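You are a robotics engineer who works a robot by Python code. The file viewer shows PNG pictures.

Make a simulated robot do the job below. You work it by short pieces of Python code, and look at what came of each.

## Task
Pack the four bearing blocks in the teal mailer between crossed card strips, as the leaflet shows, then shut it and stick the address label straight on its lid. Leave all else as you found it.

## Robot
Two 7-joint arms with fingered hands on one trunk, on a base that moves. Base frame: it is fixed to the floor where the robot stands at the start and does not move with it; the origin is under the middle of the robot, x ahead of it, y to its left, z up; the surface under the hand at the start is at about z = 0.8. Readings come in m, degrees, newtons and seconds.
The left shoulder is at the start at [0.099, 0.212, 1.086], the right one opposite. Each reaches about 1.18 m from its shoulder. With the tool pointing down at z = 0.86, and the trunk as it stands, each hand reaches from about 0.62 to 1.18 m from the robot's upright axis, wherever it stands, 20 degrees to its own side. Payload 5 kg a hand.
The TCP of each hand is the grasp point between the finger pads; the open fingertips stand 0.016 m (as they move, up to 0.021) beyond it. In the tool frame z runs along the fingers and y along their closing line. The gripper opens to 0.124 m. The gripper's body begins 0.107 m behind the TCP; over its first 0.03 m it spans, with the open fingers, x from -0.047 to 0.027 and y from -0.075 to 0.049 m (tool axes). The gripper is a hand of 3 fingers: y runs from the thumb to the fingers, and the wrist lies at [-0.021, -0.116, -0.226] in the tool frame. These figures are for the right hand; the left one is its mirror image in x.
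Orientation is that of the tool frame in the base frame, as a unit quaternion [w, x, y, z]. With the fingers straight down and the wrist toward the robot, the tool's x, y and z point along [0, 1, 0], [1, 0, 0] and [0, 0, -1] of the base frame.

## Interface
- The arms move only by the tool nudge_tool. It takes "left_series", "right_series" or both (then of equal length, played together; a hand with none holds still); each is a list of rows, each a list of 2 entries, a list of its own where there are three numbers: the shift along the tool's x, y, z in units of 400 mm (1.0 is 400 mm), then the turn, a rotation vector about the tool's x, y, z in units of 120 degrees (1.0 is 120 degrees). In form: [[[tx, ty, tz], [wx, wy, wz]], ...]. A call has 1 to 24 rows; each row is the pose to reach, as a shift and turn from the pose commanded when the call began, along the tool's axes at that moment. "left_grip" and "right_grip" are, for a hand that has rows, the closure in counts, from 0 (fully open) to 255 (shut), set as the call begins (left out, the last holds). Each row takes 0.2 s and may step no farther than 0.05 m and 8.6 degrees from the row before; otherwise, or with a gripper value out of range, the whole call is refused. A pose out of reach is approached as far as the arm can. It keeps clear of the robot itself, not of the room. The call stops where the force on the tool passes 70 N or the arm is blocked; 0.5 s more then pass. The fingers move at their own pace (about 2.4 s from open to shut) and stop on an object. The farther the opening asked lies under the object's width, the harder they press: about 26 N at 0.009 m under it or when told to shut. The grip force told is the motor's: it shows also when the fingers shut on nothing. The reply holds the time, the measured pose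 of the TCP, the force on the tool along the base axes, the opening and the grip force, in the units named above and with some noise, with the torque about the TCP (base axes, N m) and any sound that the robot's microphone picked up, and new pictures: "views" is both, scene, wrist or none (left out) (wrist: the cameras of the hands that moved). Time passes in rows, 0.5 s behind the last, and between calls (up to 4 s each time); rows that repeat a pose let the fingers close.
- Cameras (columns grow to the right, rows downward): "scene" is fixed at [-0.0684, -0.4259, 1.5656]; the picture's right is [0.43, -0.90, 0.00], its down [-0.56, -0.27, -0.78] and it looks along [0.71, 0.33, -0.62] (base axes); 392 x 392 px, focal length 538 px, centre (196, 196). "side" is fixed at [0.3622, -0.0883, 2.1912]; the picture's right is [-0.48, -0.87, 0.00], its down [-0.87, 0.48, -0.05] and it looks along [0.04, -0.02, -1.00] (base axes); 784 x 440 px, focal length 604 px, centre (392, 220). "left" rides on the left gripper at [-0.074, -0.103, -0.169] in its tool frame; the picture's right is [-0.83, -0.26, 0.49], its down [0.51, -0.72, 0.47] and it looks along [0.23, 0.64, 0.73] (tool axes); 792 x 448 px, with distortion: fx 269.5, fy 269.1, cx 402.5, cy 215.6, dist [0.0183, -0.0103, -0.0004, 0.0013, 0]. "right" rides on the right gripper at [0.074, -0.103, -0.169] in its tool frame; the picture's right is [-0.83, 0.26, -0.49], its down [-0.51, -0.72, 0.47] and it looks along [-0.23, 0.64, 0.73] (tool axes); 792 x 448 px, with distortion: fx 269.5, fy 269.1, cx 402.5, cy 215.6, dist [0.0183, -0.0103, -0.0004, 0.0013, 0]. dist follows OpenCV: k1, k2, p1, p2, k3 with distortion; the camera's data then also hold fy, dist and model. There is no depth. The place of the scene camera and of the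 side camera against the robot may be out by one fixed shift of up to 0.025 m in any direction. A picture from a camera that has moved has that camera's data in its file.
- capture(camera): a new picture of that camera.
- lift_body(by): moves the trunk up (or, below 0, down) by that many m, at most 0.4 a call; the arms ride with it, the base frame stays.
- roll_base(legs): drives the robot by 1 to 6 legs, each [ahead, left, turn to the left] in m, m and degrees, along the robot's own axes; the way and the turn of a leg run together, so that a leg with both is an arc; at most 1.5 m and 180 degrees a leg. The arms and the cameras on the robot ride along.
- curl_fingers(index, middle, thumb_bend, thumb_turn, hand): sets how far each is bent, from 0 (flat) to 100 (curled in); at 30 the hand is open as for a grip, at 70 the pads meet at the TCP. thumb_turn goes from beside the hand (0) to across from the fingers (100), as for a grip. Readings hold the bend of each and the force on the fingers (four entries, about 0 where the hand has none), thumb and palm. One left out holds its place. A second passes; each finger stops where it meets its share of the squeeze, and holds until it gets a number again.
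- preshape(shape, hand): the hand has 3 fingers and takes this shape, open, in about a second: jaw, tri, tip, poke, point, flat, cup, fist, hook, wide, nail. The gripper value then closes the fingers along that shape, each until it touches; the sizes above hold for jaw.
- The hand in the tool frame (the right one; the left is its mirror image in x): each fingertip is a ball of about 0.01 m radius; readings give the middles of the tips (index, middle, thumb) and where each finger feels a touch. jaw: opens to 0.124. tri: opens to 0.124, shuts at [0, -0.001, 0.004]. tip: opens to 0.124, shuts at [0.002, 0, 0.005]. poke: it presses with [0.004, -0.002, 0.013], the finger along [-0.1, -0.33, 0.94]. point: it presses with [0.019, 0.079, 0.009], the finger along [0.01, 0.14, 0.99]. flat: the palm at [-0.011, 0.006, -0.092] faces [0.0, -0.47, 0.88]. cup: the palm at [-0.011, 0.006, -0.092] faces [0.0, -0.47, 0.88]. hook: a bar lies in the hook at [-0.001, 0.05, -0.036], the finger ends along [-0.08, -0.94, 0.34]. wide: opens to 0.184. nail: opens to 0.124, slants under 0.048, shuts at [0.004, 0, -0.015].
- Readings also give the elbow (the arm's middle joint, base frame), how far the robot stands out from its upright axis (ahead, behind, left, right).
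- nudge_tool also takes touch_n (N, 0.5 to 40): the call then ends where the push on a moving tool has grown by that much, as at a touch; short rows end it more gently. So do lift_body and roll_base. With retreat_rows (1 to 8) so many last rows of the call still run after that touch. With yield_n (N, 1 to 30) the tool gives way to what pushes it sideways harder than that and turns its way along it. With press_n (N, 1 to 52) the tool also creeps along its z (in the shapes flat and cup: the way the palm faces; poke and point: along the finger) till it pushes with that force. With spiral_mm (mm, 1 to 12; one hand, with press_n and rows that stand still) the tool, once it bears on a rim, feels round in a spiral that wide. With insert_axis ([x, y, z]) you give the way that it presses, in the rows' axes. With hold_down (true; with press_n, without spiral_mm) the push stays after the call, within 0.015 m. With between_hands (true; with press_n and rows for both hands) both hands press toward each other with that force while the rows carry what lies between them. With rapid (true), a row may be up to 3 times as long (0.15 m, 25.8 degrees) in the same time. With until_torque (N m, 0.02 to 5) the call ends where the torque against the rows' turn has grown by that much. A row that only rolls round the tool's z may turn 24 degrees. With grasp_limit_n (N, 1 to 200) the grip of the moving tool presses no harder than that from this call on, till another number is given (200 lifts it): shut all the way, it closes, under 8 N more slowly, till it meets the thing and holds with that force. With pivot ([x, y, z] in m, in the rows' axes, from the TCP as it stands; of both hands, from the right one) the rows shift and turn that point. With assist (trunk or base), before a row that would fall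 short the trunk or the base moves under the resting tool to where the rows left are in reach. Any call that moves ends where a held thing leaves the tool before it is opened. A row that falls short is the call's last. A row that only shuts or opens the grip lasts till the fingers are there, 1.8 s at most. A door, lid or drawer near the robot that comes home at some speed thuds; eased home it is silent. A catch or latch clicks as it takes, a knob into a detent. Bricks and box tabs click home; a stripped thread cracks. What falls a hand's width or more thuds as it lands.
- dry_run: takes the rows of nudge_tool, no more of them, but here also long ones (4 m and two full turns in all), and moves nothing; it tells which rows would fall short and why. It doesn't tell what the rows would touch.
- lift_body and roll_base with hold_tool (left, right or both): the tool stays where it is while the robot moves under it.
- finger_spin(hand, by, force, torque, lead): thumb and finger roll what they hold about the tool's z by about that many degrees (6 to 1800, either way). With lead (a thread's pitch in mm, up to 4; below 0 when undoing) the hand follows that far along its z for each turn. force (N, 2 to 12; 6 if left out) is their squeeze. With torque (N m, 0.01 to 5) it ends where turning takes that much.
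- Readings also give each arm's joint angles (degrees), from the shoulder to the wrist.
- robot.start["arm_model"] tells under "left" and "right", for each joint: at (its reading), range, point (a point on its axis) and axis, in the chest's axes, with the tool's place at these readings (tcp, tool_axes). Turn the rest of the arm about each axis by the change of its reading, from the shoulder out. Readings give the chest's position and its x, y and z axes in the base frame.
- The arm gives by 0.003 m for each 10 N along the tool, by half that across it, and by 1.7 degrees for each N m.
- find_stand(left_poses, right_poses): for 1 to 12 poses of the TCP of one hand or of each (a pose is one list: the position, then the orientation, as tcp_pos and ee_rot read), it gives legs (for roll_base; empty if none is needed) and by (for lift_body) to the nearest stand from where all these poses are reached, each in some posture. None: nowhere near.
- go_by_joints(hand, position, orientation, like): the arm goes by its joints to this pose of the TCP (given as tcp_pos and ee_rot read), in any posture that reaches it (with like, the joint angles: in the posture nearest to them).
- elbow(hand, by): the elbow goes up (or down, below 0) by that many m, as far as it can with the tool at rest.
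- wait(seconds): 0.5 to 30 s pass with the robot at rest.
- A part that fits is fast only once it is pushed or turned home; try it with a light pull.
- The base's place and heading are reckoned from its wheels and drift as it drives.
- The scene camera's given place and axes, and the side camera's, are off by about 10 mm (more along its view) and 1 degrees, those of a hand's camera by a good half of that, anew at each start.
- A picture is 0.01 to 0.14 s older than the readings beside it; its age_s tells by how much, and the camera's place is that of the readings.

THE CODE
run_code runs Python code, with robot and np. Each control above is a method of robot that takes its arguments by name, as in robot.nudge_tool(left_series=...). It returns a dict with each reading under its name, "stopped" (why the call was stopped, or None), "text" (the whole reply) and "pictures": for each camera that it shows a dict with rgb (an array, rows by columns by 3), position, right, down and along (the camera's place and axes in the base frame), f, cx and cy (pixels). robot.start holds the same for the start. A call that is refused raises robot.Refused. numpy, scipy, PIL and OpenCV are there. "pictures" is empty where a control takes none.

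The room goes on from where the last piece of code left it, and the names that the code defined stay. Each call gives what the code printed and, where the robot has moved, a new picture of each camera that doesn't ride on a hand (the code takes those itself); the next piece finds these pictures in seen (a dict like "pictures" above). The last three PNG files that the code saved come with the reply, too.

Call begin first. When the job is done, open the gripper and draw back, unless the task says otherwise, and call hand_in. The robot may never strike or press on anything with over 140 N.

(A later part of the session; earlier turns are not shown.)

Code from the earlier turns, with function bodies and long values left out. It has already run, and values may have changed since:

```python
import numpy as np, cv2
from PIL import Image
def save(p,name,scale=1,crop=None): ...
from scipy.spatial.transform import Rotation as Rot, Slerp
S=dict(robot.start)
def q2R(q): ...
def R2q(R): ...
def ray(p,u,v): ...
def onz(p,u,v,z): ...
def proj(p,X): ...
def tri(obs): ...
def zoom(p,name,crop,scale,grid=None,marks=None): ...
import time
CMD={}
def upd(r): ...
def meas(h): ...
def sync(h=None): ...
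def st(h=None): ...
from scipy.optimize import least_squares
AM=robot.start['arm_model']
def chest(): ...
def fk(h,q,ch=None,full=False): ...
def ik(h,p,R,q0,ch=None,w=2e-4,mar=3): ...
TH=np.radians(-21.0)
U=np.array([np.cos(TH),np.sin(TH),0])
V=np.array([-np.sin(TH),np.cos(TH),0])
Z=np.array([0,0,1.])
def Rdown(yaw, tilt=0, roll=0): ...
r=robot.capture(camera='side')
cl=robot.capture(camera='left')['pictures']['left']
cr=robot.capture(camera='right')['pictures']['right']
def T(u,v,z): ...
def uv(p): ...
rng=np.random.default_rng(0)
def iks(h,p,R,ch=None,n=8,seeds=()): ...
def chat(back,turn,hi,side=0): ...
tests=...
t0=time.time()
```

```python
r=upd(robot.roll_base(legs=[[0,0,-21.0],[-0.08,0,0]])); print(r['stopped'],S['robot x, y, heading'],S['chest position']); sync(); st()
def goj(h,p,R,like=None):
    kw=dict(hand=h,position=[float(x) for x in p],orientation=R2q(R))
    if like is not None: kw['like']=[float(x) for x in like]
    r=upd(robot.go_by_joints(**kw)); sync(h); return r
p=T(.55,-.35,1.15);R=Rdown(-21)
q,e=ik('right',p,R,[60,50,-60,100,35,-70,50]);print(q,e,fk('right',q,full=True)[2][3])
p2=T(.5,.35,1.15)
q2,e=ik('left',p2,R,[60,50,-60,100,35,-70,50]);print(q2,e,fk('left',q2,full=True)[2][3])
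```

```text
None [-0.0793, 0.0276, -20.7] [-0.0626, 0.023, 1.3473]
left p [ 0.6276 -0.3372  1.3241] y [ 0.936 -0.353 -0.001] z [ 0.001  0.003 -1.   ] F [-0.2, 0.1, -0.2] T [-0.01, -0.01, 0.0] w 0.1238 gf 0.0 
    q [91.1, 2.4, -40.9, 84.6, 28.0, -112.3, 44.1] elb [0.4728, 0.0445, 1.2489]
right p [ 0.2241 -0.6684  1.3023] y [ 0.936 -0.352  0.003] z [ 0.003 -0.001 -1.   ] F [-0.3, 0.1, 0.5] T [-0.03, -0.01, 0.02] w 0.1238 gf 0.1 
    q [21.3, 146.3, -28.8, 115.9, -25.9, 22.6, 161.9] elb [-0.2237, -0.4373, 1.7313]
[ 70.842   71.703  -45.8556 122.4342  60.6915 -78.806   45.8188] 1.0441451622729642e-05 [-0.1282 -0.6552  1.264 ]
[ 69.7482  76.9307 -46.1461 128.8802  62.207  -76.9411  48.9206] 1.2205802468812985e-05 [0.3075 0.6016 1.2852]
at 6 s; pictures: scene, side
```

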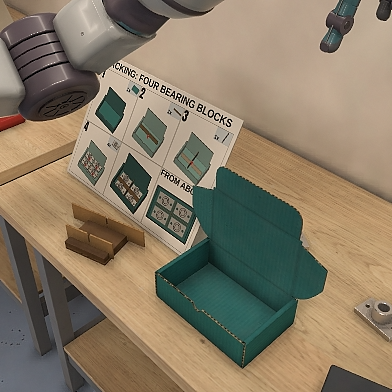

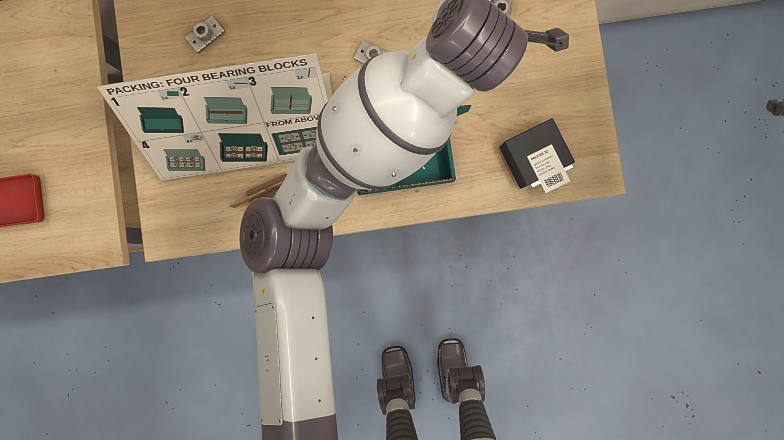

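```python
def rows_from(h,poses):
    p0,R0=CMD[h]
    return [[[float(x) for x in R0.T@(p-p0)/0.4],[float(x) for x in np.degrees(Rot.from_matrix(R0.T@R).as_rotvec())/120]] for p,R in poses]
def interp(a,b,step=0.04,ang=7.5,n=None):
    (p0,R0),(p1,R1)=a,b
    rv=Rot.from_matrix(R0.T@R1).as_rotvec()
    if n is None: n=max(1,int(np.ceil(max(np.linalg.norm(p1-p0)/step,np.degrees(np.linalg.norm(rv))/ang))))
    return [(p0+(p1-p0)*k/n,R0@Rot.from_rotvec(rv*k/n).as_matrix()) for k in range(1,n+1)]
def play(h,poses,grip=None,**kw):
    r=None
    for i in range(0,len(poses),24):
        ch=poses[i:i+24];a={h+'_series':rows_from(h,ch)}
        if grip is not None: a[h+'_grip']=int(grip)
        r=upd(robot.nudge_tool(**a,**kw))
        pm,Rm=meas(h)
        err=np.linalg.norm(pm-ch[-1][0]);ea=np.degrees(np.linalg.norm(Rot.from_matrix(Rm.T@ch[-1][1]).as_rotvec()))
        if r['stopped'] or any(k in kw for k in('press_n','yield_n')) or err>0.012 or ea>4:
            sync(h)
            if r['stopped'] or not any(k in kw for k in('press_n','yield_n')): print('!!',h,'stopped:',r['stopped'],'err %.4f %.1f'%(err,ea))
            break
        CMD[h]=ch[-1]
    for ln in r['text'].split('\n'):
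        if any(w in ln.lower() for w in('sound','short','heard','click','thud')): print('   >',ln)
    return r
def mv(h,p=None,R=None,step=0.04,ang=7.5,grip=None,hold=0,**kw):
    p=CMD[h][0] if p is None else np.array(p,float); R=CMD[h][1] if R is None else R
    return play(h,interp(CMD[h],(p,R),step,ang)+[(p,R)]*hold,grip,**kw)
def rel(h,d,**kw): return mv(h,CMD[h][0]+np.array(d,float),**kw)
PIC={}
def cap(c,name=None):
    p=robot.capture(camera=c)['pictures'][c]
    if name: PIC[name]=p
    return p
CAMT={'left':(np.array([-0.074,-0.103,-0.169]),np.array([[-0.83,-0.26,0.49],[0.51,-0.72,0.47],[0.23,0.64,0.73]])),'right':(np.array([0.074,-0.103,-0.169]),np.array([[-0.83,0.26,-0.49],[-0.51,-0.72,0.47],[-0.23,0.64,0.73]]))}
def viewpos(h,X,R,dist,px=None):
    c,A=CAMT[h];u,v=px if px else ((540,270) if h=='left' else (265,270))
    d=A[2]+A[0]*(u-402.5)/269.5+A[1]*(v-215.6)/269.1;d/=np.linalg.norm(d)
    return np.array(X)-R@(c+d*dist)
r=goj('right',p,R,q);print(r['stopped'])
r=goj('left',p2,R,q2);print(r['stopped']);st()
cl=cap('left','L1');cr=cap('right','R1');save(cl,'l.png',1.5);save(cr,'r.png',1.5)
```

```text
None
None
left p [0.5923 0.1471 1.1495] y [ 0.932 -0.361  0.003] z [ 0.003 -0.001 -1.   ] F [-1.0, -0.5, -0.3] T [0.0, -0.03, -0.02] w 0.1238 gf 0.0 
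    q [68.3, 76.8, -44.1, 129.3, 62.1, -77.2, 48.8] elb [0.3092, 0.6006, 1.2814]
right p [ 0.3885 -0.524   1.1509] y [ 0.934 -0.357 -0.002] z [-0.001  0.004 -1.   ] F [0.6, 0.8, -0.1] T [-0.05, 0.0, 0.0] w 0.1238 gf 0.1 
    q [70.2, 71.7, -44.6, 122.7, 60.9, -79.3, 45.7] elb [-0.1255, -0.6553, 1.261]
at 16 s; pictures: scene, side, l.png, r.png
```

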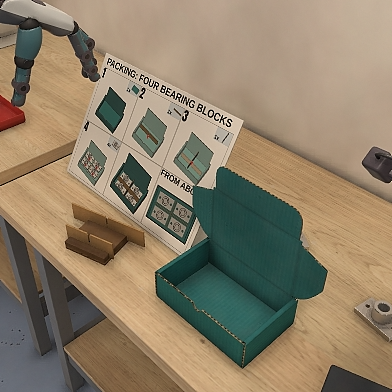

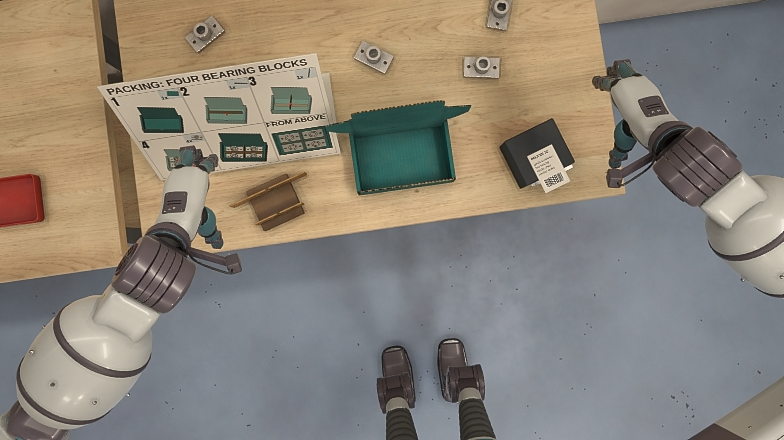

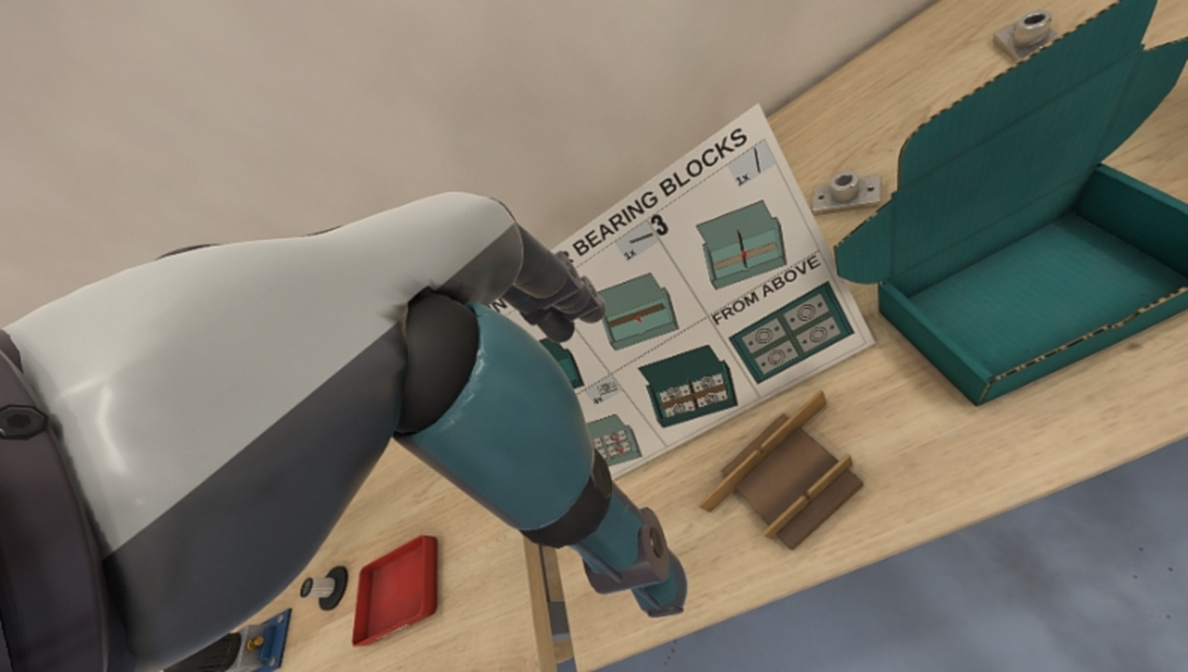

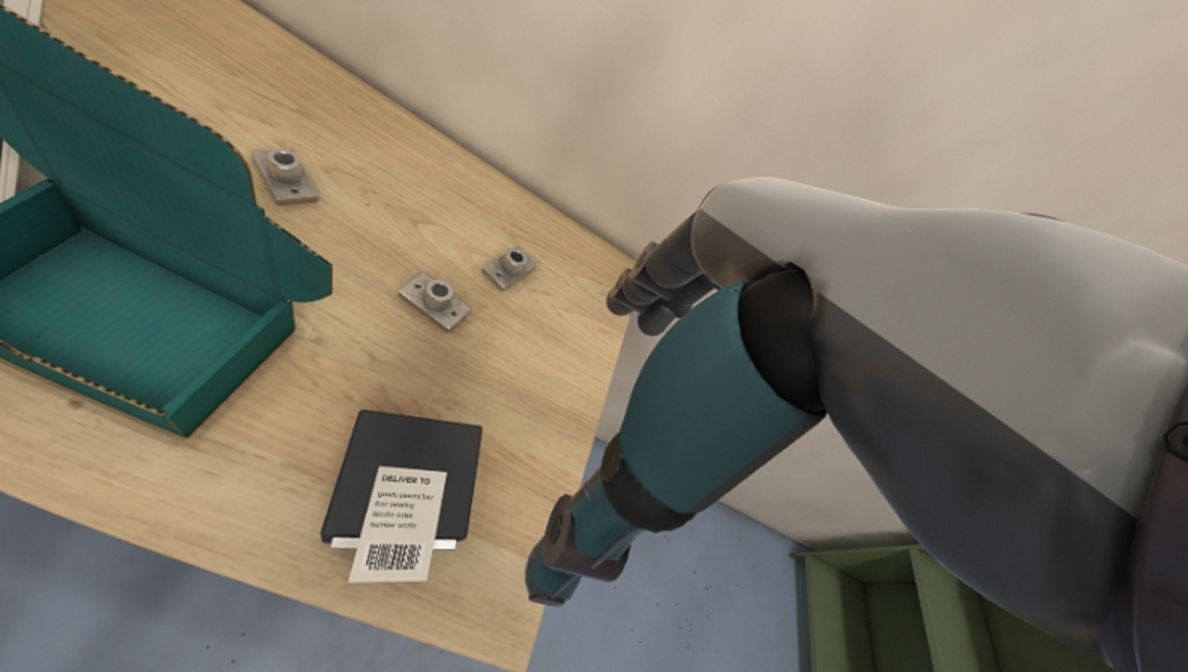

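```python
mv('left',T(.47,.40,0.98),Rdown(-21,15),hold=1); st('left')
cl=cap('left','L2');zoom(cl,'a.png',(330,0,792,448),2.8,20)
mv('left',T(.50,.30,1.02),Rdown(-21,10),hold=1); st('left')
cl=cap('left','L3');zoom(cl,'b.png',(330,0,792,448),2.8,20)
```

```text
left p [0.5829 0.2042 0.981 ] y [ 0.905 -0.341  0.255] z [ 0.239 -0.088 -0.967] F [0.5, -0.9, -0.6] T [0.03, -0.04, -0.01] w 0.1239 gf 0.0 
    q [44.8, 89.7, -55.5, 132.4, 17.4, -44.1, 76.9] elb [0.234, 0.6515, 1.3222]
left p [0.5738 0.1012 1.0217] y [ 0.921 -0.349  0.173] z [ 0.162 -0.06  -0.985] F [0.0, 0.1, 0.3] T [0.01, 0.03, 0.02] w 0.1239 gf 0.1 
    q [55.1, 74.2, -52.7, 134.4, 31.7, -65.8, 65.0] elb [0.3012, 0.5989, 1.2336]
at 19 s; pictures: scene, side, a.png, b.png
```

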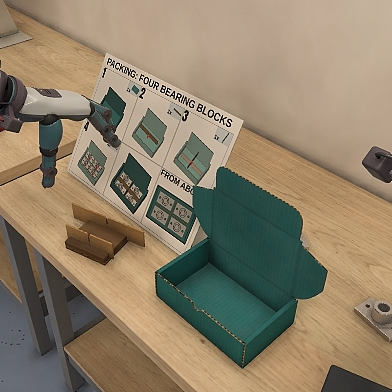

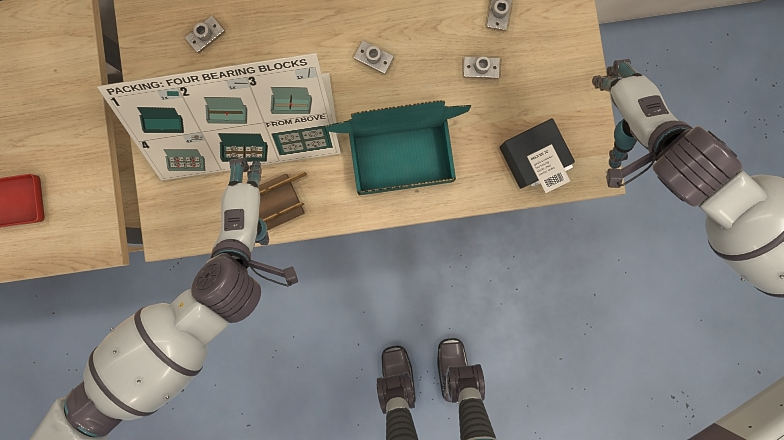

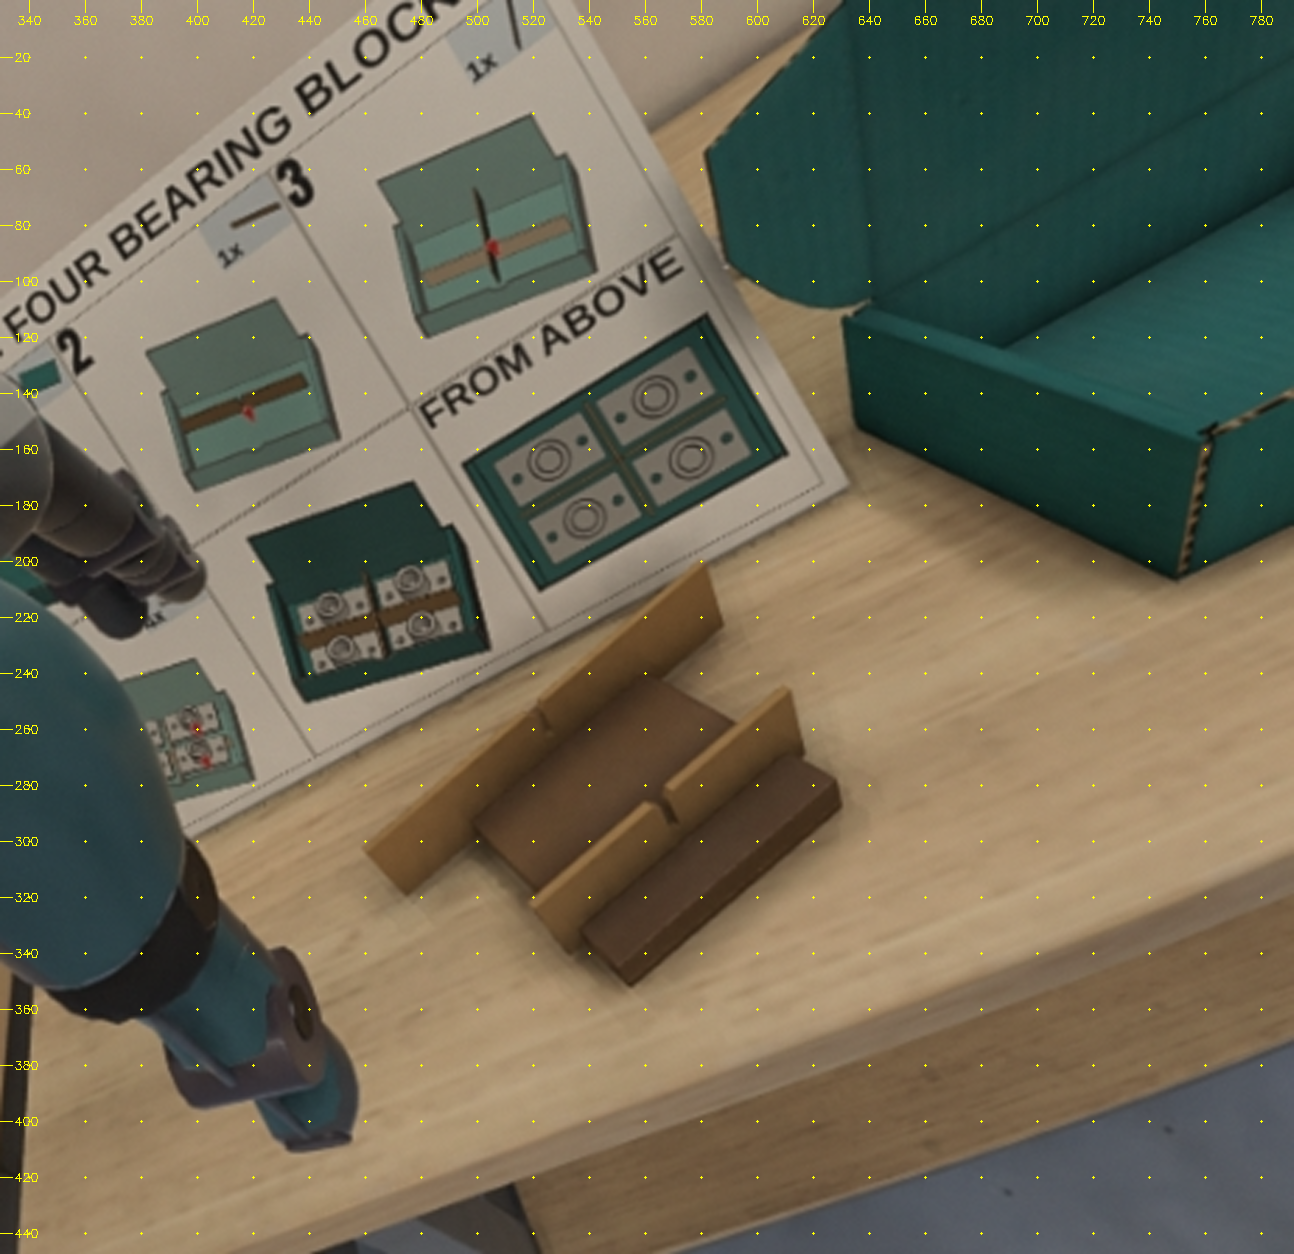

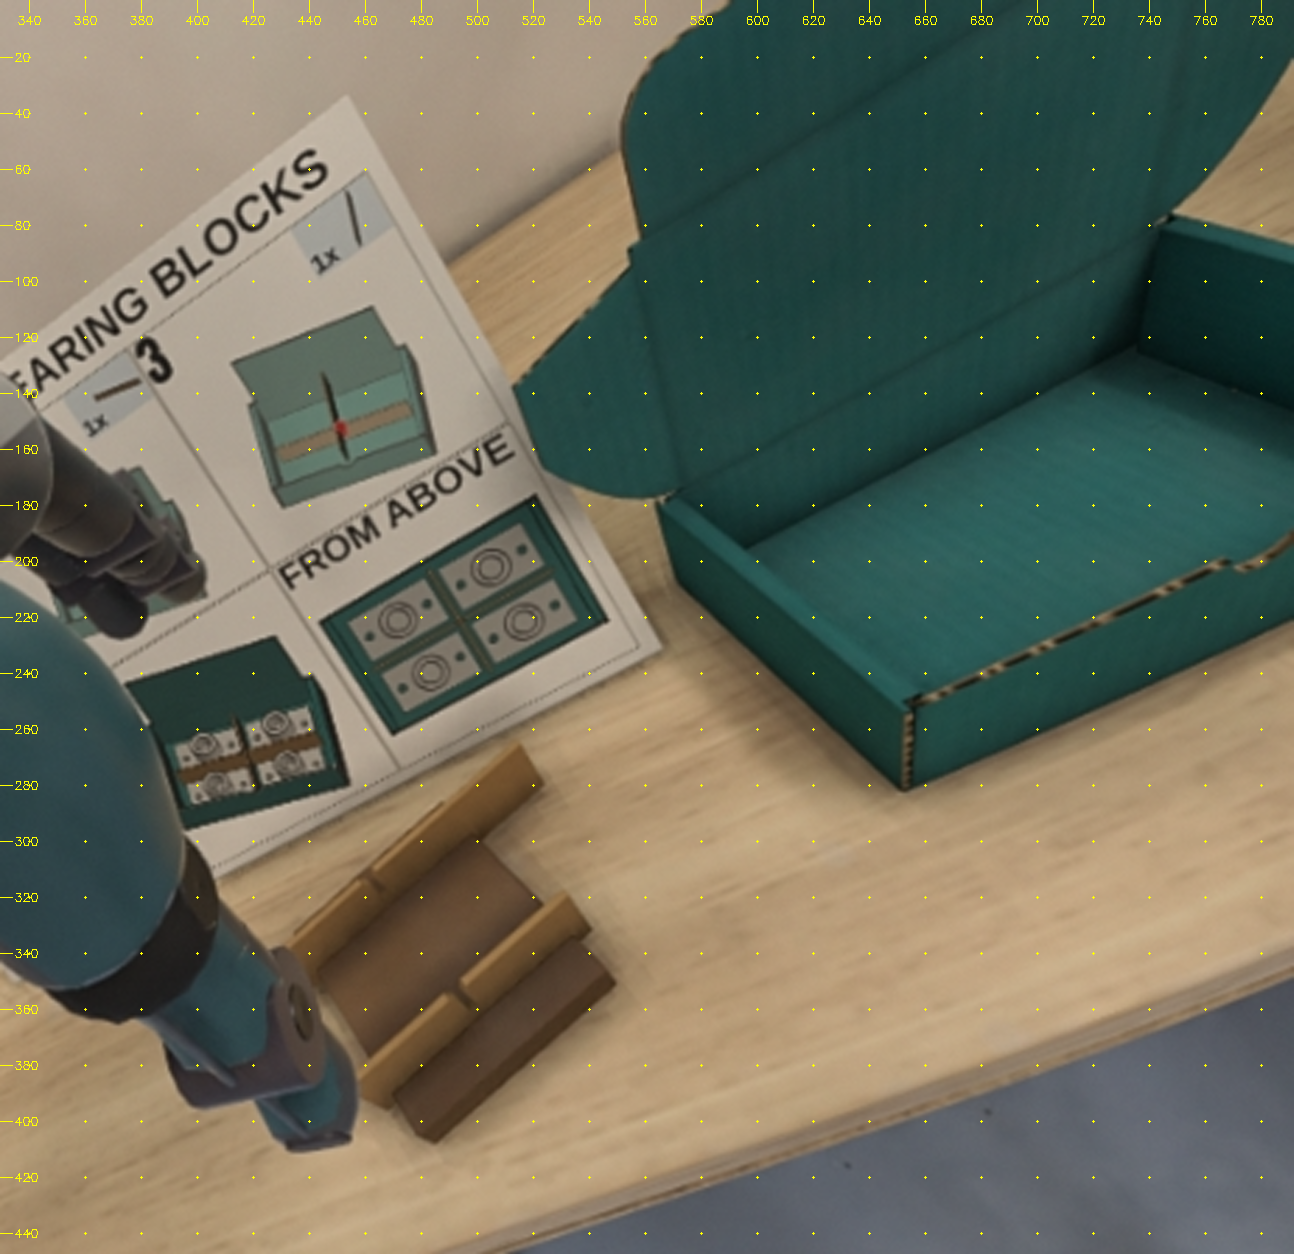

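```python
VIEWS=[]
def snap(h,name=None):
    p=cap(h,name); p=dict(p); p['hand']=h; p['tcp']=meas(h); p['cmd']=CMD[h]; VIEWS.append(p)
    if name: PIC[name]=p
    return p
Lp=[(T(.50,.30,1.02),Rdown(-21,10)),(T(.52,.22,1.08),Rdown(-10,0)),(T(.52,.15,1.08),Rdown(15,0)),(T(.50,.12,1.05),Rdown(25,10,10)),(T(.48,.2,1.05),Rdown(0,20,15)),(T(.50,.32,1.08),Rdown(-21,-15,0)),(T(.52,.36,1.08),Rdown(-45,-10,0)),(T(.55,.30,1.12),Rdown(-60,0,0)),(T(.50,.36,1.02),Rdown(-35,10,-15)),(T(.47,.40,1.0),Rdown(-21,25,0)),(T(.5,.36,1.12),Rdown(-21,0,0))]
for i,(p,R) in enumerate(Lp):
    mv('left',p,R,hold=2); snap('left','cl%d'%i); pm,Rm=meas('left'); print(i,(pm-p)*1000,np.degrees(Rot.from_matrix(Rm@R.T).as_rotvec()).round(2),S['left_joint angles'],S['left_elbow'])
im=np.vstack([np.hstack([PIC['cl%d'%min(10,3*j+i)]['rgb'] for i in range(3)]) for j in range(4)]);save(im,'a.png',0.7)
```

```text
0 [-0.1006  0.2098  1.4   ] [0.1  0.   0.24] [55.1, 74.3, -52.7, 134.3, 31.6, -65.7, 65.0] [0.3012, 0.5989, 1.2336]
1 [-0.5028 -0.0364  0.6   ] [0.1  0.24 0.02] [68.0, 55.5, -52.0, 130.4, 42.2, -96.3, 69.4] [0.396, 0.4788, 1.1844]
2 [1.583  0.1143 0.6   ] [ 0.    0.   -0.05] [84.0, 43.5, -71.0, 127.0, 43.2, -115.0, 103.3] [0.4679, 0.3779, 1.2161]
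3 [2.2056 0.8543 0.6   ] [-0.26  0.19  0.24] [110.6, 30.5, -107.6, 122.6, 59.4, -115.1, 130.9] [0.511, 0.2637, 1.3724]
4 [0.3078 0.0005 0.1   ] [0.13 0.08 0.29] [120.1, 41.2, -125.6, 138.6, 33.3, -104.0, 114.2] [0.4858, 0.356, 1.4159]
5 [0.032  0.5382 1.6   ] [0.2  0.24 0.35] [128.0, 69.4, -118.6, 121.8, 75.0, -66.8, 55.3] [0.3603, 0.5573, 1.4026]
6 [0.7257 0.9624 1.5   ] [ 0.01 -0.17  0.09] [127.2, 74.5, -118.1, 116.6, 83.3, -55.6, 19.6] [0.3323, 0.5849, 1.385]
7 [-0.7796  0.9282  0.    ] [0.13 0.39 0.13] [126.9, 71.6, -115.3, 115.7, 91.9, -46.4, 4.2] [0.3512, 0.5687, 1.3949]
8 [ 0.1973 -0.405  -0.7   ] [-0.01 -0.04  0.14] [115.0, 87.3, -118.4, 122.6, 65.2, -26.5, 39.3] [0.2525, 0.6389, 1.3339]
9 [-0.23    0.0008  1.1   ] [0.09 0.07 0.31] [108.7, 92.4, -123.3, 134.6, -2.3, -42.5, 90.4] [0.2082, 0.6587, 1.3221]
10 [-0.7027  0.095   0.6   ] [ 0.06  0.32 -0.03] [119.6, 81.0, -105.1, 128.6, 62.3, -64.1, 54.2] [0.2967, 0.6173, 1.3606]
at 35 s; pictures: scene, side, a.png
```

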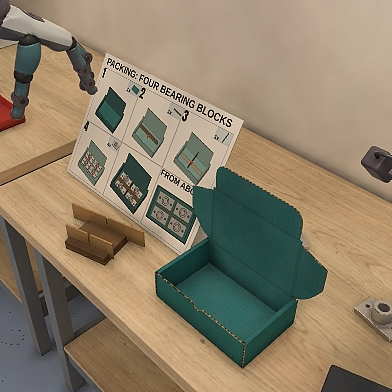

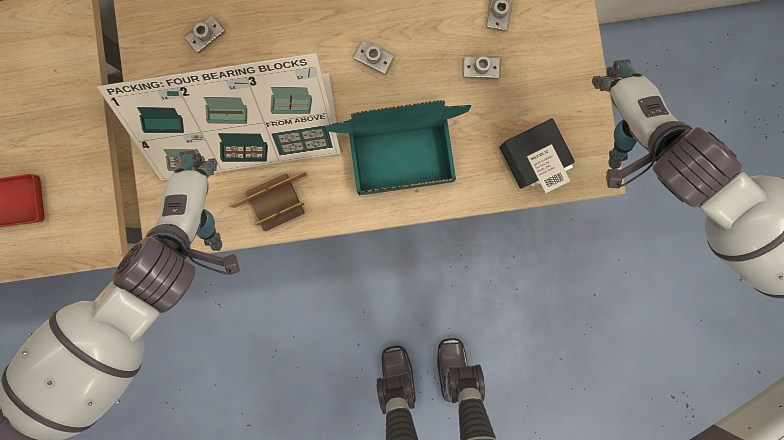

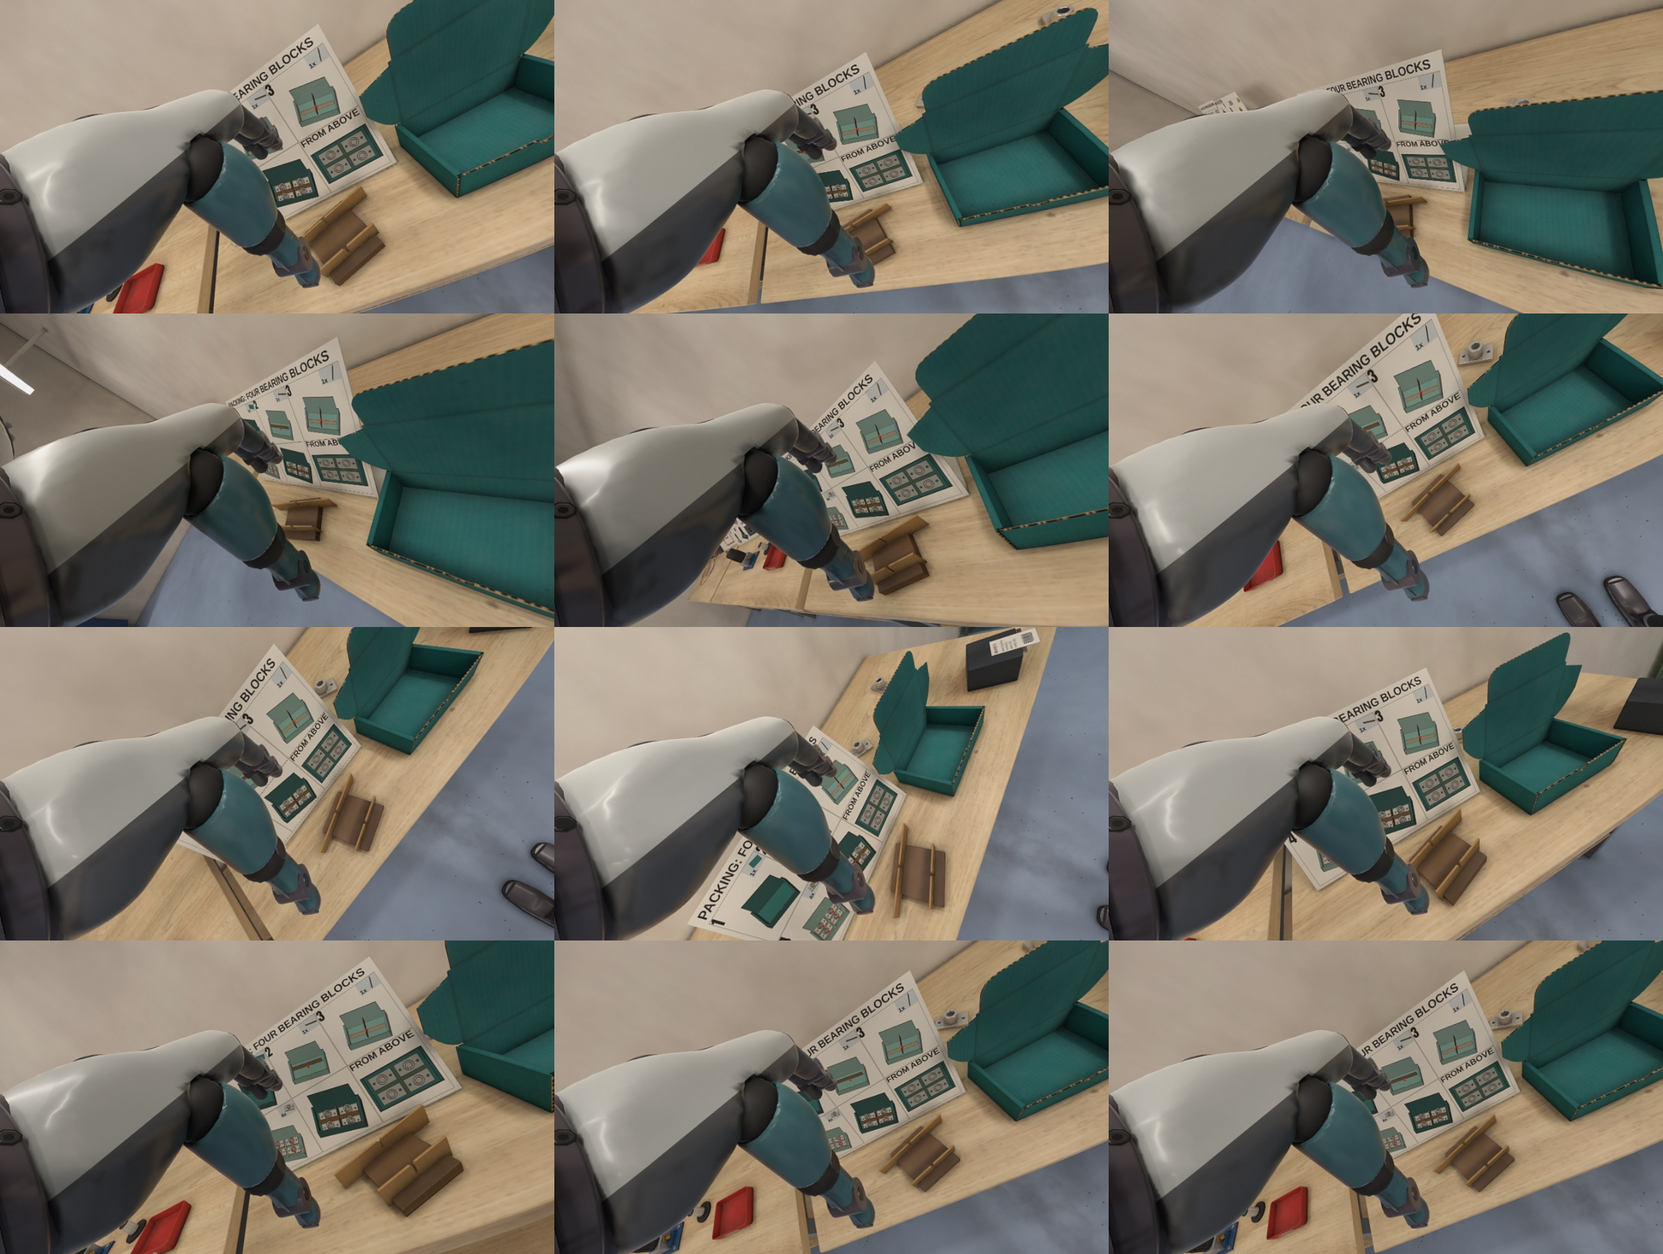

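```python
mv('left',T(.5,.55,1.15),Rdown(-10,0))
Rp=[(T(.52,-.2,1.12),Rdown(-21,0)),(T(.5,-.05,1.08),Rdown(-21,0)),(T(.52,0.08,1.08),Rdown(-21,0)),(T(.50,0.10,1.03),Rdown(-10,15)),(T(.52,0.12,1.06),Rdown(10,0)),(T(.52,0.16,1.08),Rdown(35,0)),(T(.55,0.05,1.12),Rdown(30,-10)),(T(.5,-0.05,1.05),Rdown(5,10,15)),(T(.48,-.12,1.0),Rdown(-5,15)),(T(.52,-.2,1.05),Rdown(-40,0)),(T(.5,-.42,1.05),Rdown(-21,0)),(T(.55,-.42,1.08),Rdown(20,0)),(T(.5,-.4,1.12),Rdown(-21,0))]
for i,(p,R) in enumerate(Rp):
    mv('right',p,R,hold=2); snap('right','cr%d'%i); pm,Rm=meas('right'); print(i,(pm-p)*1000,np.degrees(Rot.from_matrix(Rm@R.T).as_rotvec()).round(2),S['right_joint angles'],S['right_elbow'])
im=np.vstack([np.hstack([PIC['cr%d'%min(12,3*j+i)]['rgb'] for i in range(3)]) for j in range(4)]);save(im,'a.png',0.7)
```

```text
0 [ 1.0118  0.8674 -0.5   ] [-0.31 -0.35 -0.1 ] [71.5, 56.0, -50.3, 131.2, 48.4, -93.3, 60.7] [-0.0126, -0.6269, 1.1991]
1 [ 1.5282  0.563  -1.    ] [-0.38 -0.26 -0.03] [73.2, 37.2, -60.4, 130.3, 37.0, -104.4, 71.4] [0.1148, -0.5526, 1.1456]
2 [ 1.7687  0.1649 -1.6   ] [-0.38 -0.26 -0.03] [77.1, 20.9, -66.0, 119.6, 32.4, -108.5, 75.0] [0.2203, -0.4594, 1.1387]
3 [-0.027   0.0259 -1.5   ] [-0.35  0.02  0.22] [73.3, 25.5, -76.4, 126.8, 13.9, -94.8, 73.6] [0.1815, -0.4797, 1.1112]
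4 [ 0.734   1.0217 -3.    ] [-0.47 -0.2  -0.34] [80.3, 24.6, -70.7, 116.9, 42.8, -85.0, 52.0] [0.208, -0.4866, 1.1664]
5 [ 0.3993  0.5785 -1.8   ] [-0.2   0.11 -0.18] [83.2, 22.8, -70.0, 110.7, 58.1, -73.8, 26.4] [0.2251, -0.4741, 1.1841]
6 [ 1.6124  0.1234 -1.4   ] [-0.04 -0.18  0.04] [88.2, 29.8, -67.0, 108.6, 69.4, -83.0, 22.5] [0.2001, -0.524, 1.2303]
7 [ 0.7282 -0.037  -1.    ] [-0.27 -0.02  0.15] [64.7, 53.1, -58.4, 130.6, 45.4, -60.5, 53.3] [-0.0164, -0.6093, 1.1508]
8 [1.1855 1.0463 0.2   ] [ 0.32 -0.31 -0.03] [56.8, 57.4, -61.7, 137.8, 18.7, -69.6, 62.0] [-0.0623, -0.6136, 1.141]
9 [ 0.4118  1.2674 -0.7   ] [ 0.05 -0.1   0.21] [65.2, 51.3, -53.4, 130.2, 35.4, -102.4, 77.6] [0.0039, -0.6061, 1.1521]
10 [ 1.7243  0.0878 -1.6   ] [-0.41 -0.01 -0.19] [54.2, 85.7, -46.7, 125.1, 56.2, -58.4, 47.3] [-0.2313, -0.6457, 1.3098]
11 [-1.2547  1.0062  0.    ] [ 0.09 -0.07 -0.21] [59.4, 77.9, -42.7, 107.6, 92.8, -58.9, -17.2] [-0.1825, -0.6518, 1.2712]
12 [ 0.257   0.3161 -0.4   ] [ 0.1  -0.35 -0.19] [58.9, 84.3, -41.5, 127.0, 62.5, -66.9, 45.9] [-0.2195, -0.6508, 1.3101]
at 58 s; pictures: scene, side, a.png
```

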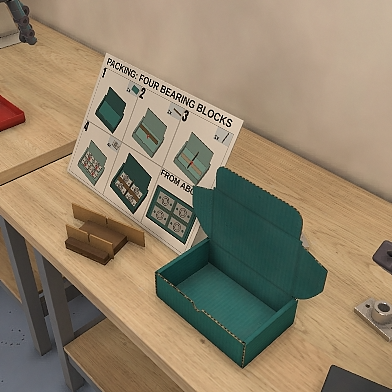

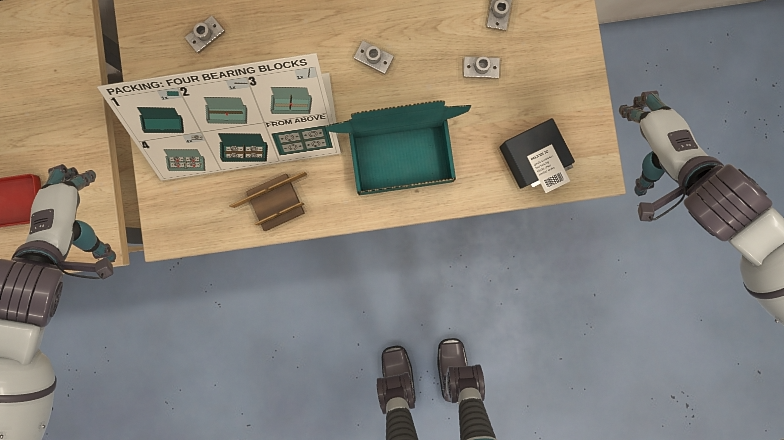

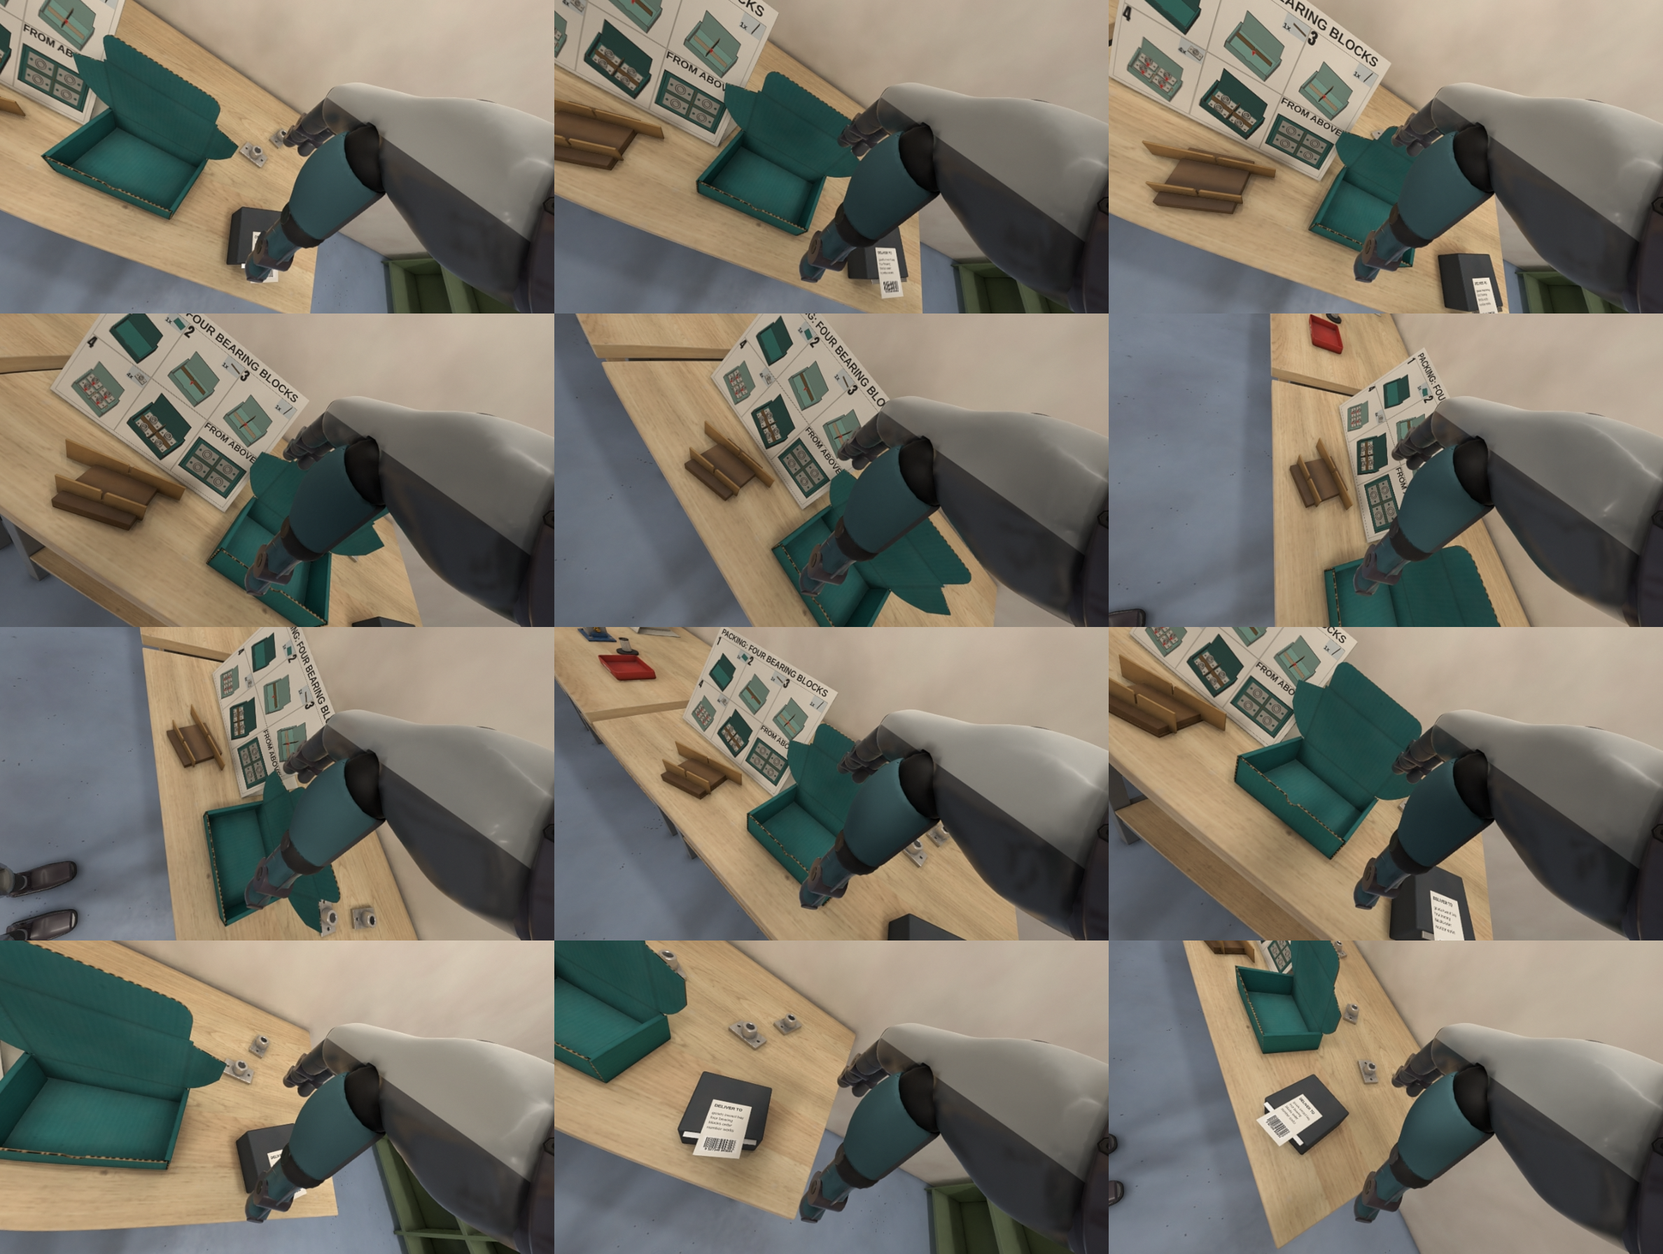

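```python
FIX={'scene':seen['scene'],'side':seen['side']}
for k in FIX: print({a:b for a,b in FIX[k].items() if a!='rgb'})
maskL=np.full((448,792),255,np.uint8)
cv2.fillPoly(maskL,[np.array([(0,205),(120,150),(300,118),(350,125),(415,190),(410,235),(385,240),(410,300),(470,370),(470,420),(415,420),(340,370),(270,310),(200,400),(140,448),(0,448)])],0)
maskR=np.full((448,792),255,np.uint8)
cv2.fillPoly(maskR,[np.array([(792,165),(680,130),(500,108),(460,120),(395,190),(400,225),(415,240),(395,300),(340,370),(340,412),(400,412),(470,360),(550,300),(620,400),(700,448),(792,448)])],0)
HM={'left':maskL,'right':maskR}
sift=cv2.SIFT_create(4000,contrastThreshold=0.02)
def feats(p,mask):
    g=cv2.cvtColor(np.asarray(p['rgb']).astype(np.uint8),cv2.COLOR_RGB2GRAY)
    g=cv2.resize(g,None,fx=2,fy=2,interpolation=cv2.INTER_CUBIC)
    k,d=sift.detectAndCompute(g,None if mask is None else cv2.resize(mask,None,fx=2,fy=2,interpolation=cv2.INTER_NEAREST))
    xy=np.array([x.pt for x in k]);xy=(xy-0.25+0.5)/2-0.5
    d=np.sqrt(d/d.sum(1,keepdims=True))
    return xy,d.astype(np.float32)
def rays(p,xy):
    fy=p.get('fy',p['f']);K=np.array([[p['f'],0,p['cx']],[0,fy,p['cy']],[0,0,1.]])
    n=cv2.undistortPoints(np.array(xy,float).reshape(-1,1,2),K,np.array(p.get('dist',np.zeros(5)),float)).reshape(-1,2)
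    d=np.array(p['along'])+n[:,:1]*np.array(p['right'])+n[:,1:]*np.array(p['down'])
    return d/np.linalg.norm(d,axis=1,keepdims=True)
ALL=VIEWS+[dict(FIX['scene'],hand='scene'),dict(FIX['side'],hand='side')]
FE=[feats(p,HM.get(p['hand'])) for p in ALL]
RY=[rays(p,f[0]) for p,f in zip(ALL,FE)]
print([len(f[0]) for f in FE])
bf=cv2.BFMatcher()
par={}
def fd(a):
    while par.setdefault(a,a)!=a: a=par[a]
    return a
for i in range(len(ALL)):
    for j in range(i+1,len(ALL)):
        b=ALL[j]['position']-ALL[i]['position']
        if np.linalg.norm(b)<0.03: continue
        for m,n in bf.knnMatch(FE[i][1],FE[j][1],k=2):
            if m.distance<0.72*n.distance:
                d1,d2=RY[i][m.queryIdx],RY[j][m.trainIdx];nn=np.cross(b,d1);nn/=np.linalg.norm(nn)
                if abs(nn@d2)<0.05: par[fd((i,m.queryIdx))]=fd((j,m.trainIdx))
tr={}
for a in list(par): tr.setdefault(fd(a),[]).append(a)
TR=[]
for t in tr.values():
    if len(t)<3 or len(set(i for i,_ in t))<len(t): continue
    X,e=tri([(ALL[i],*FE[i][0][k]) for i,k in t])
    if max(e)<0.025 and 0.75<X[2]<1.1 and all((X-ALL[i]['position'])@ALL[i]['along']>0.15 for i,_ in t): TR.append((X,t))
print(len(TR),sum(len(t) for _,t in TR),np.bincount([i for _,t in TR for i,_ in t]))
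```

```text
{'position': array([-0.0685, -0.426 ,  1.5656]), 'right': array([ 0.4276, -0.904 ,  0.    ]), 'down': array([-0.5635, -0.2665, -0.782 ]), 'along': array([ 0.7069,  0.3344, -0.6233]), 'f': 538.5, 'cx': 196.0, 'cy': 196.0, 'age_s': 0.122}
{'position': array([ 0.3622, -0.0884,  2.1912]), 'right': array([-0.4844, -0.8748,  0.    ]), 'down': array([-0.8737,  0.4838, -0.0512]), 'along': array([ 0.0448, -0.0248, -0.9987]), 'f': 604.4, 'cx': 392.0, 'cy': 220.0, 'age_s': 0.102}
[1430, 1298, 1192, 1409, 1495, 1591, 1341, 1633, 1540, 1870, 1749, 1010, 1630, 2183, 2020, 1642, 1170, 1729, 1691, 1480, 508, 801, 835, 809, 4000, 4000]
1125 6172 [271 221 214 222 239 293 238 192 257 354 365 150 238 341 386 393 190 338 370 218  68  80  70  82 213 169]
at 58 s; pictures: none, as the robot has not moved
```

```python
from scipy.sparse import lil_matrix
def camR(p):
    A=np.stack([p['right'],p['down'],p['along']],1);u,s,vt=np.linalg.svd(A);return u@vt
names=['left','right','scene','side']
nV=len(ALL);ci=np.array([names.index(p['hand']) for p in ALL])
C0=np.array([p['position'] for p in ALL]);R0=np.array([camR(p) for p in ALL])
def solveBA(TR,x0=None):
    vi=np.array([i for _,t in TR for i,_ in t]);pi=np.array([n for n,(_,t) in enumerate(TR) for _ in t])
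    dc=np.array([R0[i].T@RY[i][k] for _,t in TR for i,k in t]);ob=dc[:,:2]/dc[:,2:];ff=np.array([ALL[i]['f'] for i in vi])
    def f(x,raw=False):
        c=x[:24].reshape(4,6);v=x[24:24+6*nV].reshape(nV,6);X=x[24+6*nV:].reshape(-1,3)
        tot=c[ci]+v
        C=C0+np.einsum('nij,nj->ni',R0,tot[:,:3]);R=R0@Rot.from_rotvec(tot[:,3:]).as_matrix()
        q=np.einsum('nji,nj->ni',R[vi],X[pi]-C[vi]);e=(q[:,:2]/q[:,2:]-ob)*ff[:,None]
        if raw: return e
        e=e/0.4;nn=np.linalg.norm(e,axis=1,keepdims=True);e=e*np.sqrt(4*np.log1p(nn**2/4)+1e-12)/(nn+1e-9)
        return np.r_[e.ravel(),(c/np.array([.01,.01,.01,.02,.02,.02])).ravel(),(v/np.array([.0007]*3+[.002]*3)).ravel()]
    n=24+6*nV+3*len(TR);m=2*len(vi)+24+6*nV
    J=lil_matrix((m,n),dtype=int)
    for k in range(2):
        rr=2*np.arange(len(vi))+k
        for a in range(6): J[rr,6*ci[vi]+a]=1;J[rr,24+6*vi+a]=1
        for a in range(3): J[rr,24+6*nV+3*pi+a]=1
    for a in range(24+6*nV): J[2*len(vi)+a,a]=1
    x=np.r_[np.zeros(24+6*nV) if x0 is None else x0,np.array([X for X,_ in TR]).ravel()]
    from scipy.optimize._numdiff import approx_derivative,group_columns
    from scipy.sparse.linalg import spsolve
    from scipy.sparse import identity,diags
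    J=J.tocsr();g=group_columns(J);lam=1e-4
    for it in range(40):
        e=f(x);Jm=approx_derivative(f,x,method='2-point',abs_step=1e-6,sparsity=(J,g));H=(Jm.T@Jm).tocsc();gr=Jm.T@e
        while lam<1e4:
            dx=spsolve(H+lam*diags(H.diagonal()),-gr)
            if (f(x+dx)**2).sum()<(e**2).sum(): x=x+dx;lam=max(lam/10,1e-9);break
            lam*=10
        if np.abs(dx[:24]).max()<1e-6: break
    return x,f(x,True),pi
x,e,pi=solveBA(TR);en=np.linalg.norm(e,axis=1);print(np.median(en),np.mean(en>1.5))
bad=set(pi[en>1.5]);XX=x[24+6*nV:].reshape(-1,3)
TR2=[(XX[n],t) for n,(_,t) in enumerate(TR) if n not in bad]
x,e,pi=solveBA(TR2,x[:24+6*nV]);en=np.linalg.norm(e,axis=1);print(len(TR2),np.median(en))
CAL=dict(zip(names,x[:24].reshape(4,6)));VC=x[24:24+6*nV].reshape(nV,6)
for k,c in CAL.items(): print(k,c[:3]*1000,np.degrees(c[3:]))
print(VC[:,:3].std(0)*1000,np.degrees(VC[:,3:].std(0)))
XX=x[24+6*nV:].reshape(-1,3);tb=XX[abs(XX[:,2]-0.8)<0.02];print(len(tb),np.percentile(tb[:,2],[10,25,50,75,90]))
```

```text
0.21180316383167547 0.07939079714841218
867 0.18036666044596852
left [-4.7807 -3.3968  6.6472] [-0.144  -0.4176 -0.1312]
right [3.3679 3.3777 7.2689] [ 0.061   0.1994 -0.012 ]
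scene [  3.3149 -11.1333  -4.8568] [ 0.1223  0.3111 -0.7364]
side [ 4.1879 -6.7198  3.0415] [-0.1462 -0.5072 -0.5107]
[0.3979 0.5237 0.5742] [0.0408 0.0341 0.0559]
175 [0.7995 0.8004 0.8014 0.8063 0.815 ]
at 58 s; pictures: none, as the robot has not moved
```

```python
def cor(p,c,extra=0):
    k=CAL[c]+extra;R=camR(p);q=dict(p);q['position']=np.array(p['position'])+R@k[:3];R=R@Rot.from_rotvec(k[3:]).as_matrix()
    q['right'],q['down'],q['along']=R[:,0],R[:,1],R[:,2];q['hand']=c;return q
nm=['cl%d'%i for i in range(11)]+['cr%d'%i for i in range(13)]+['scene0','side0']
for n,p,v in zip(nm,ALL,VC): PIC[n]=cor(p,p['hand'],v)
def cap(c,name=None):
    p=cor(robot.capture(camera=c)['pictures'][c],c)
    if c in('left','right'): p['tcp']=meas(c)
    if name: PIC[name]=p
    return p
def crop_at(p,X,half,scale,grid=10,segs=None,pts=None):
    u,v=proj(p,X)[0];hx,hy=(half,half) if np.isscalar(half) else half
    x0,y0=int(round(u))-hx,int(round(v))-hy
    im=np.asarray(p['rgb']).astype(np.uint8)
    M=np.array([[scale,0,(-x0+.5)*scale-.5],[0,scale,(-y0+.5)*scale-.5]])
    out=cv2.warpAffine(im,M,(int(2*hx*scale),int(2*hy*scale)),flags=cv2.INTER_CUBIC)
    f=lambda a:(int(round(((a[0]-x0+.5)*scale-.5)*16)),int(round(((a[1]-y0+.5)*scale-.5)*16)))
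    if grid:
        for x in range((x0//grid+1)*grid,x0+2*hx,grid):
            X_=int((x-x0+.5)*scale);cv2.putText(out,str(x),(X_-12,12),0,0.38,(255,255,0),1)
            for y in range((y0//grid+1)*grid,y0+2*hy,grid): cv2.circle(out,(X_,int((y-y0+.5)*scale)),1,(255,255,0),-1)
        for y in range((y0//grid+1)*grid,y0+2*hy,grid): cv2.putText(out,str(y),(2,int((y-y0+.5)*scale)+4),0,0.38,(255,255,0),1)
    if segs is not None:
        for a,b in segs:
            L=proj(p,np.linspace(a,b,8))
            for k in range(7): cv2.line(out,f(L[k]),f(L[k+1]),(255,0,0),1,cv2.LINE_AA,4)
    if pts is not None:
        for a in proj(p,pts): cv2.circle(out,f(a),40,(0,255,255),1,cv2.LINE_AA,4)
    return out
def sheet(ims,name,cols=2):
    while len(ims)%cols: ims=ims+[np.zeros_like(ims[0])]
    Image.fromarray(np.vstack([np.hstack(ims[i:i+cols]) for i in range(0,len(ims),cols)])).save(name)
RK=np.array([0.585,0.095,0.825])
sheet([crop_at(PIC[n],RK,(100,75),4,20) for n in ['cl9','cl7','cr2','cr3']],'a.png')
```

```text
at 58 s; pictures: a.png
```

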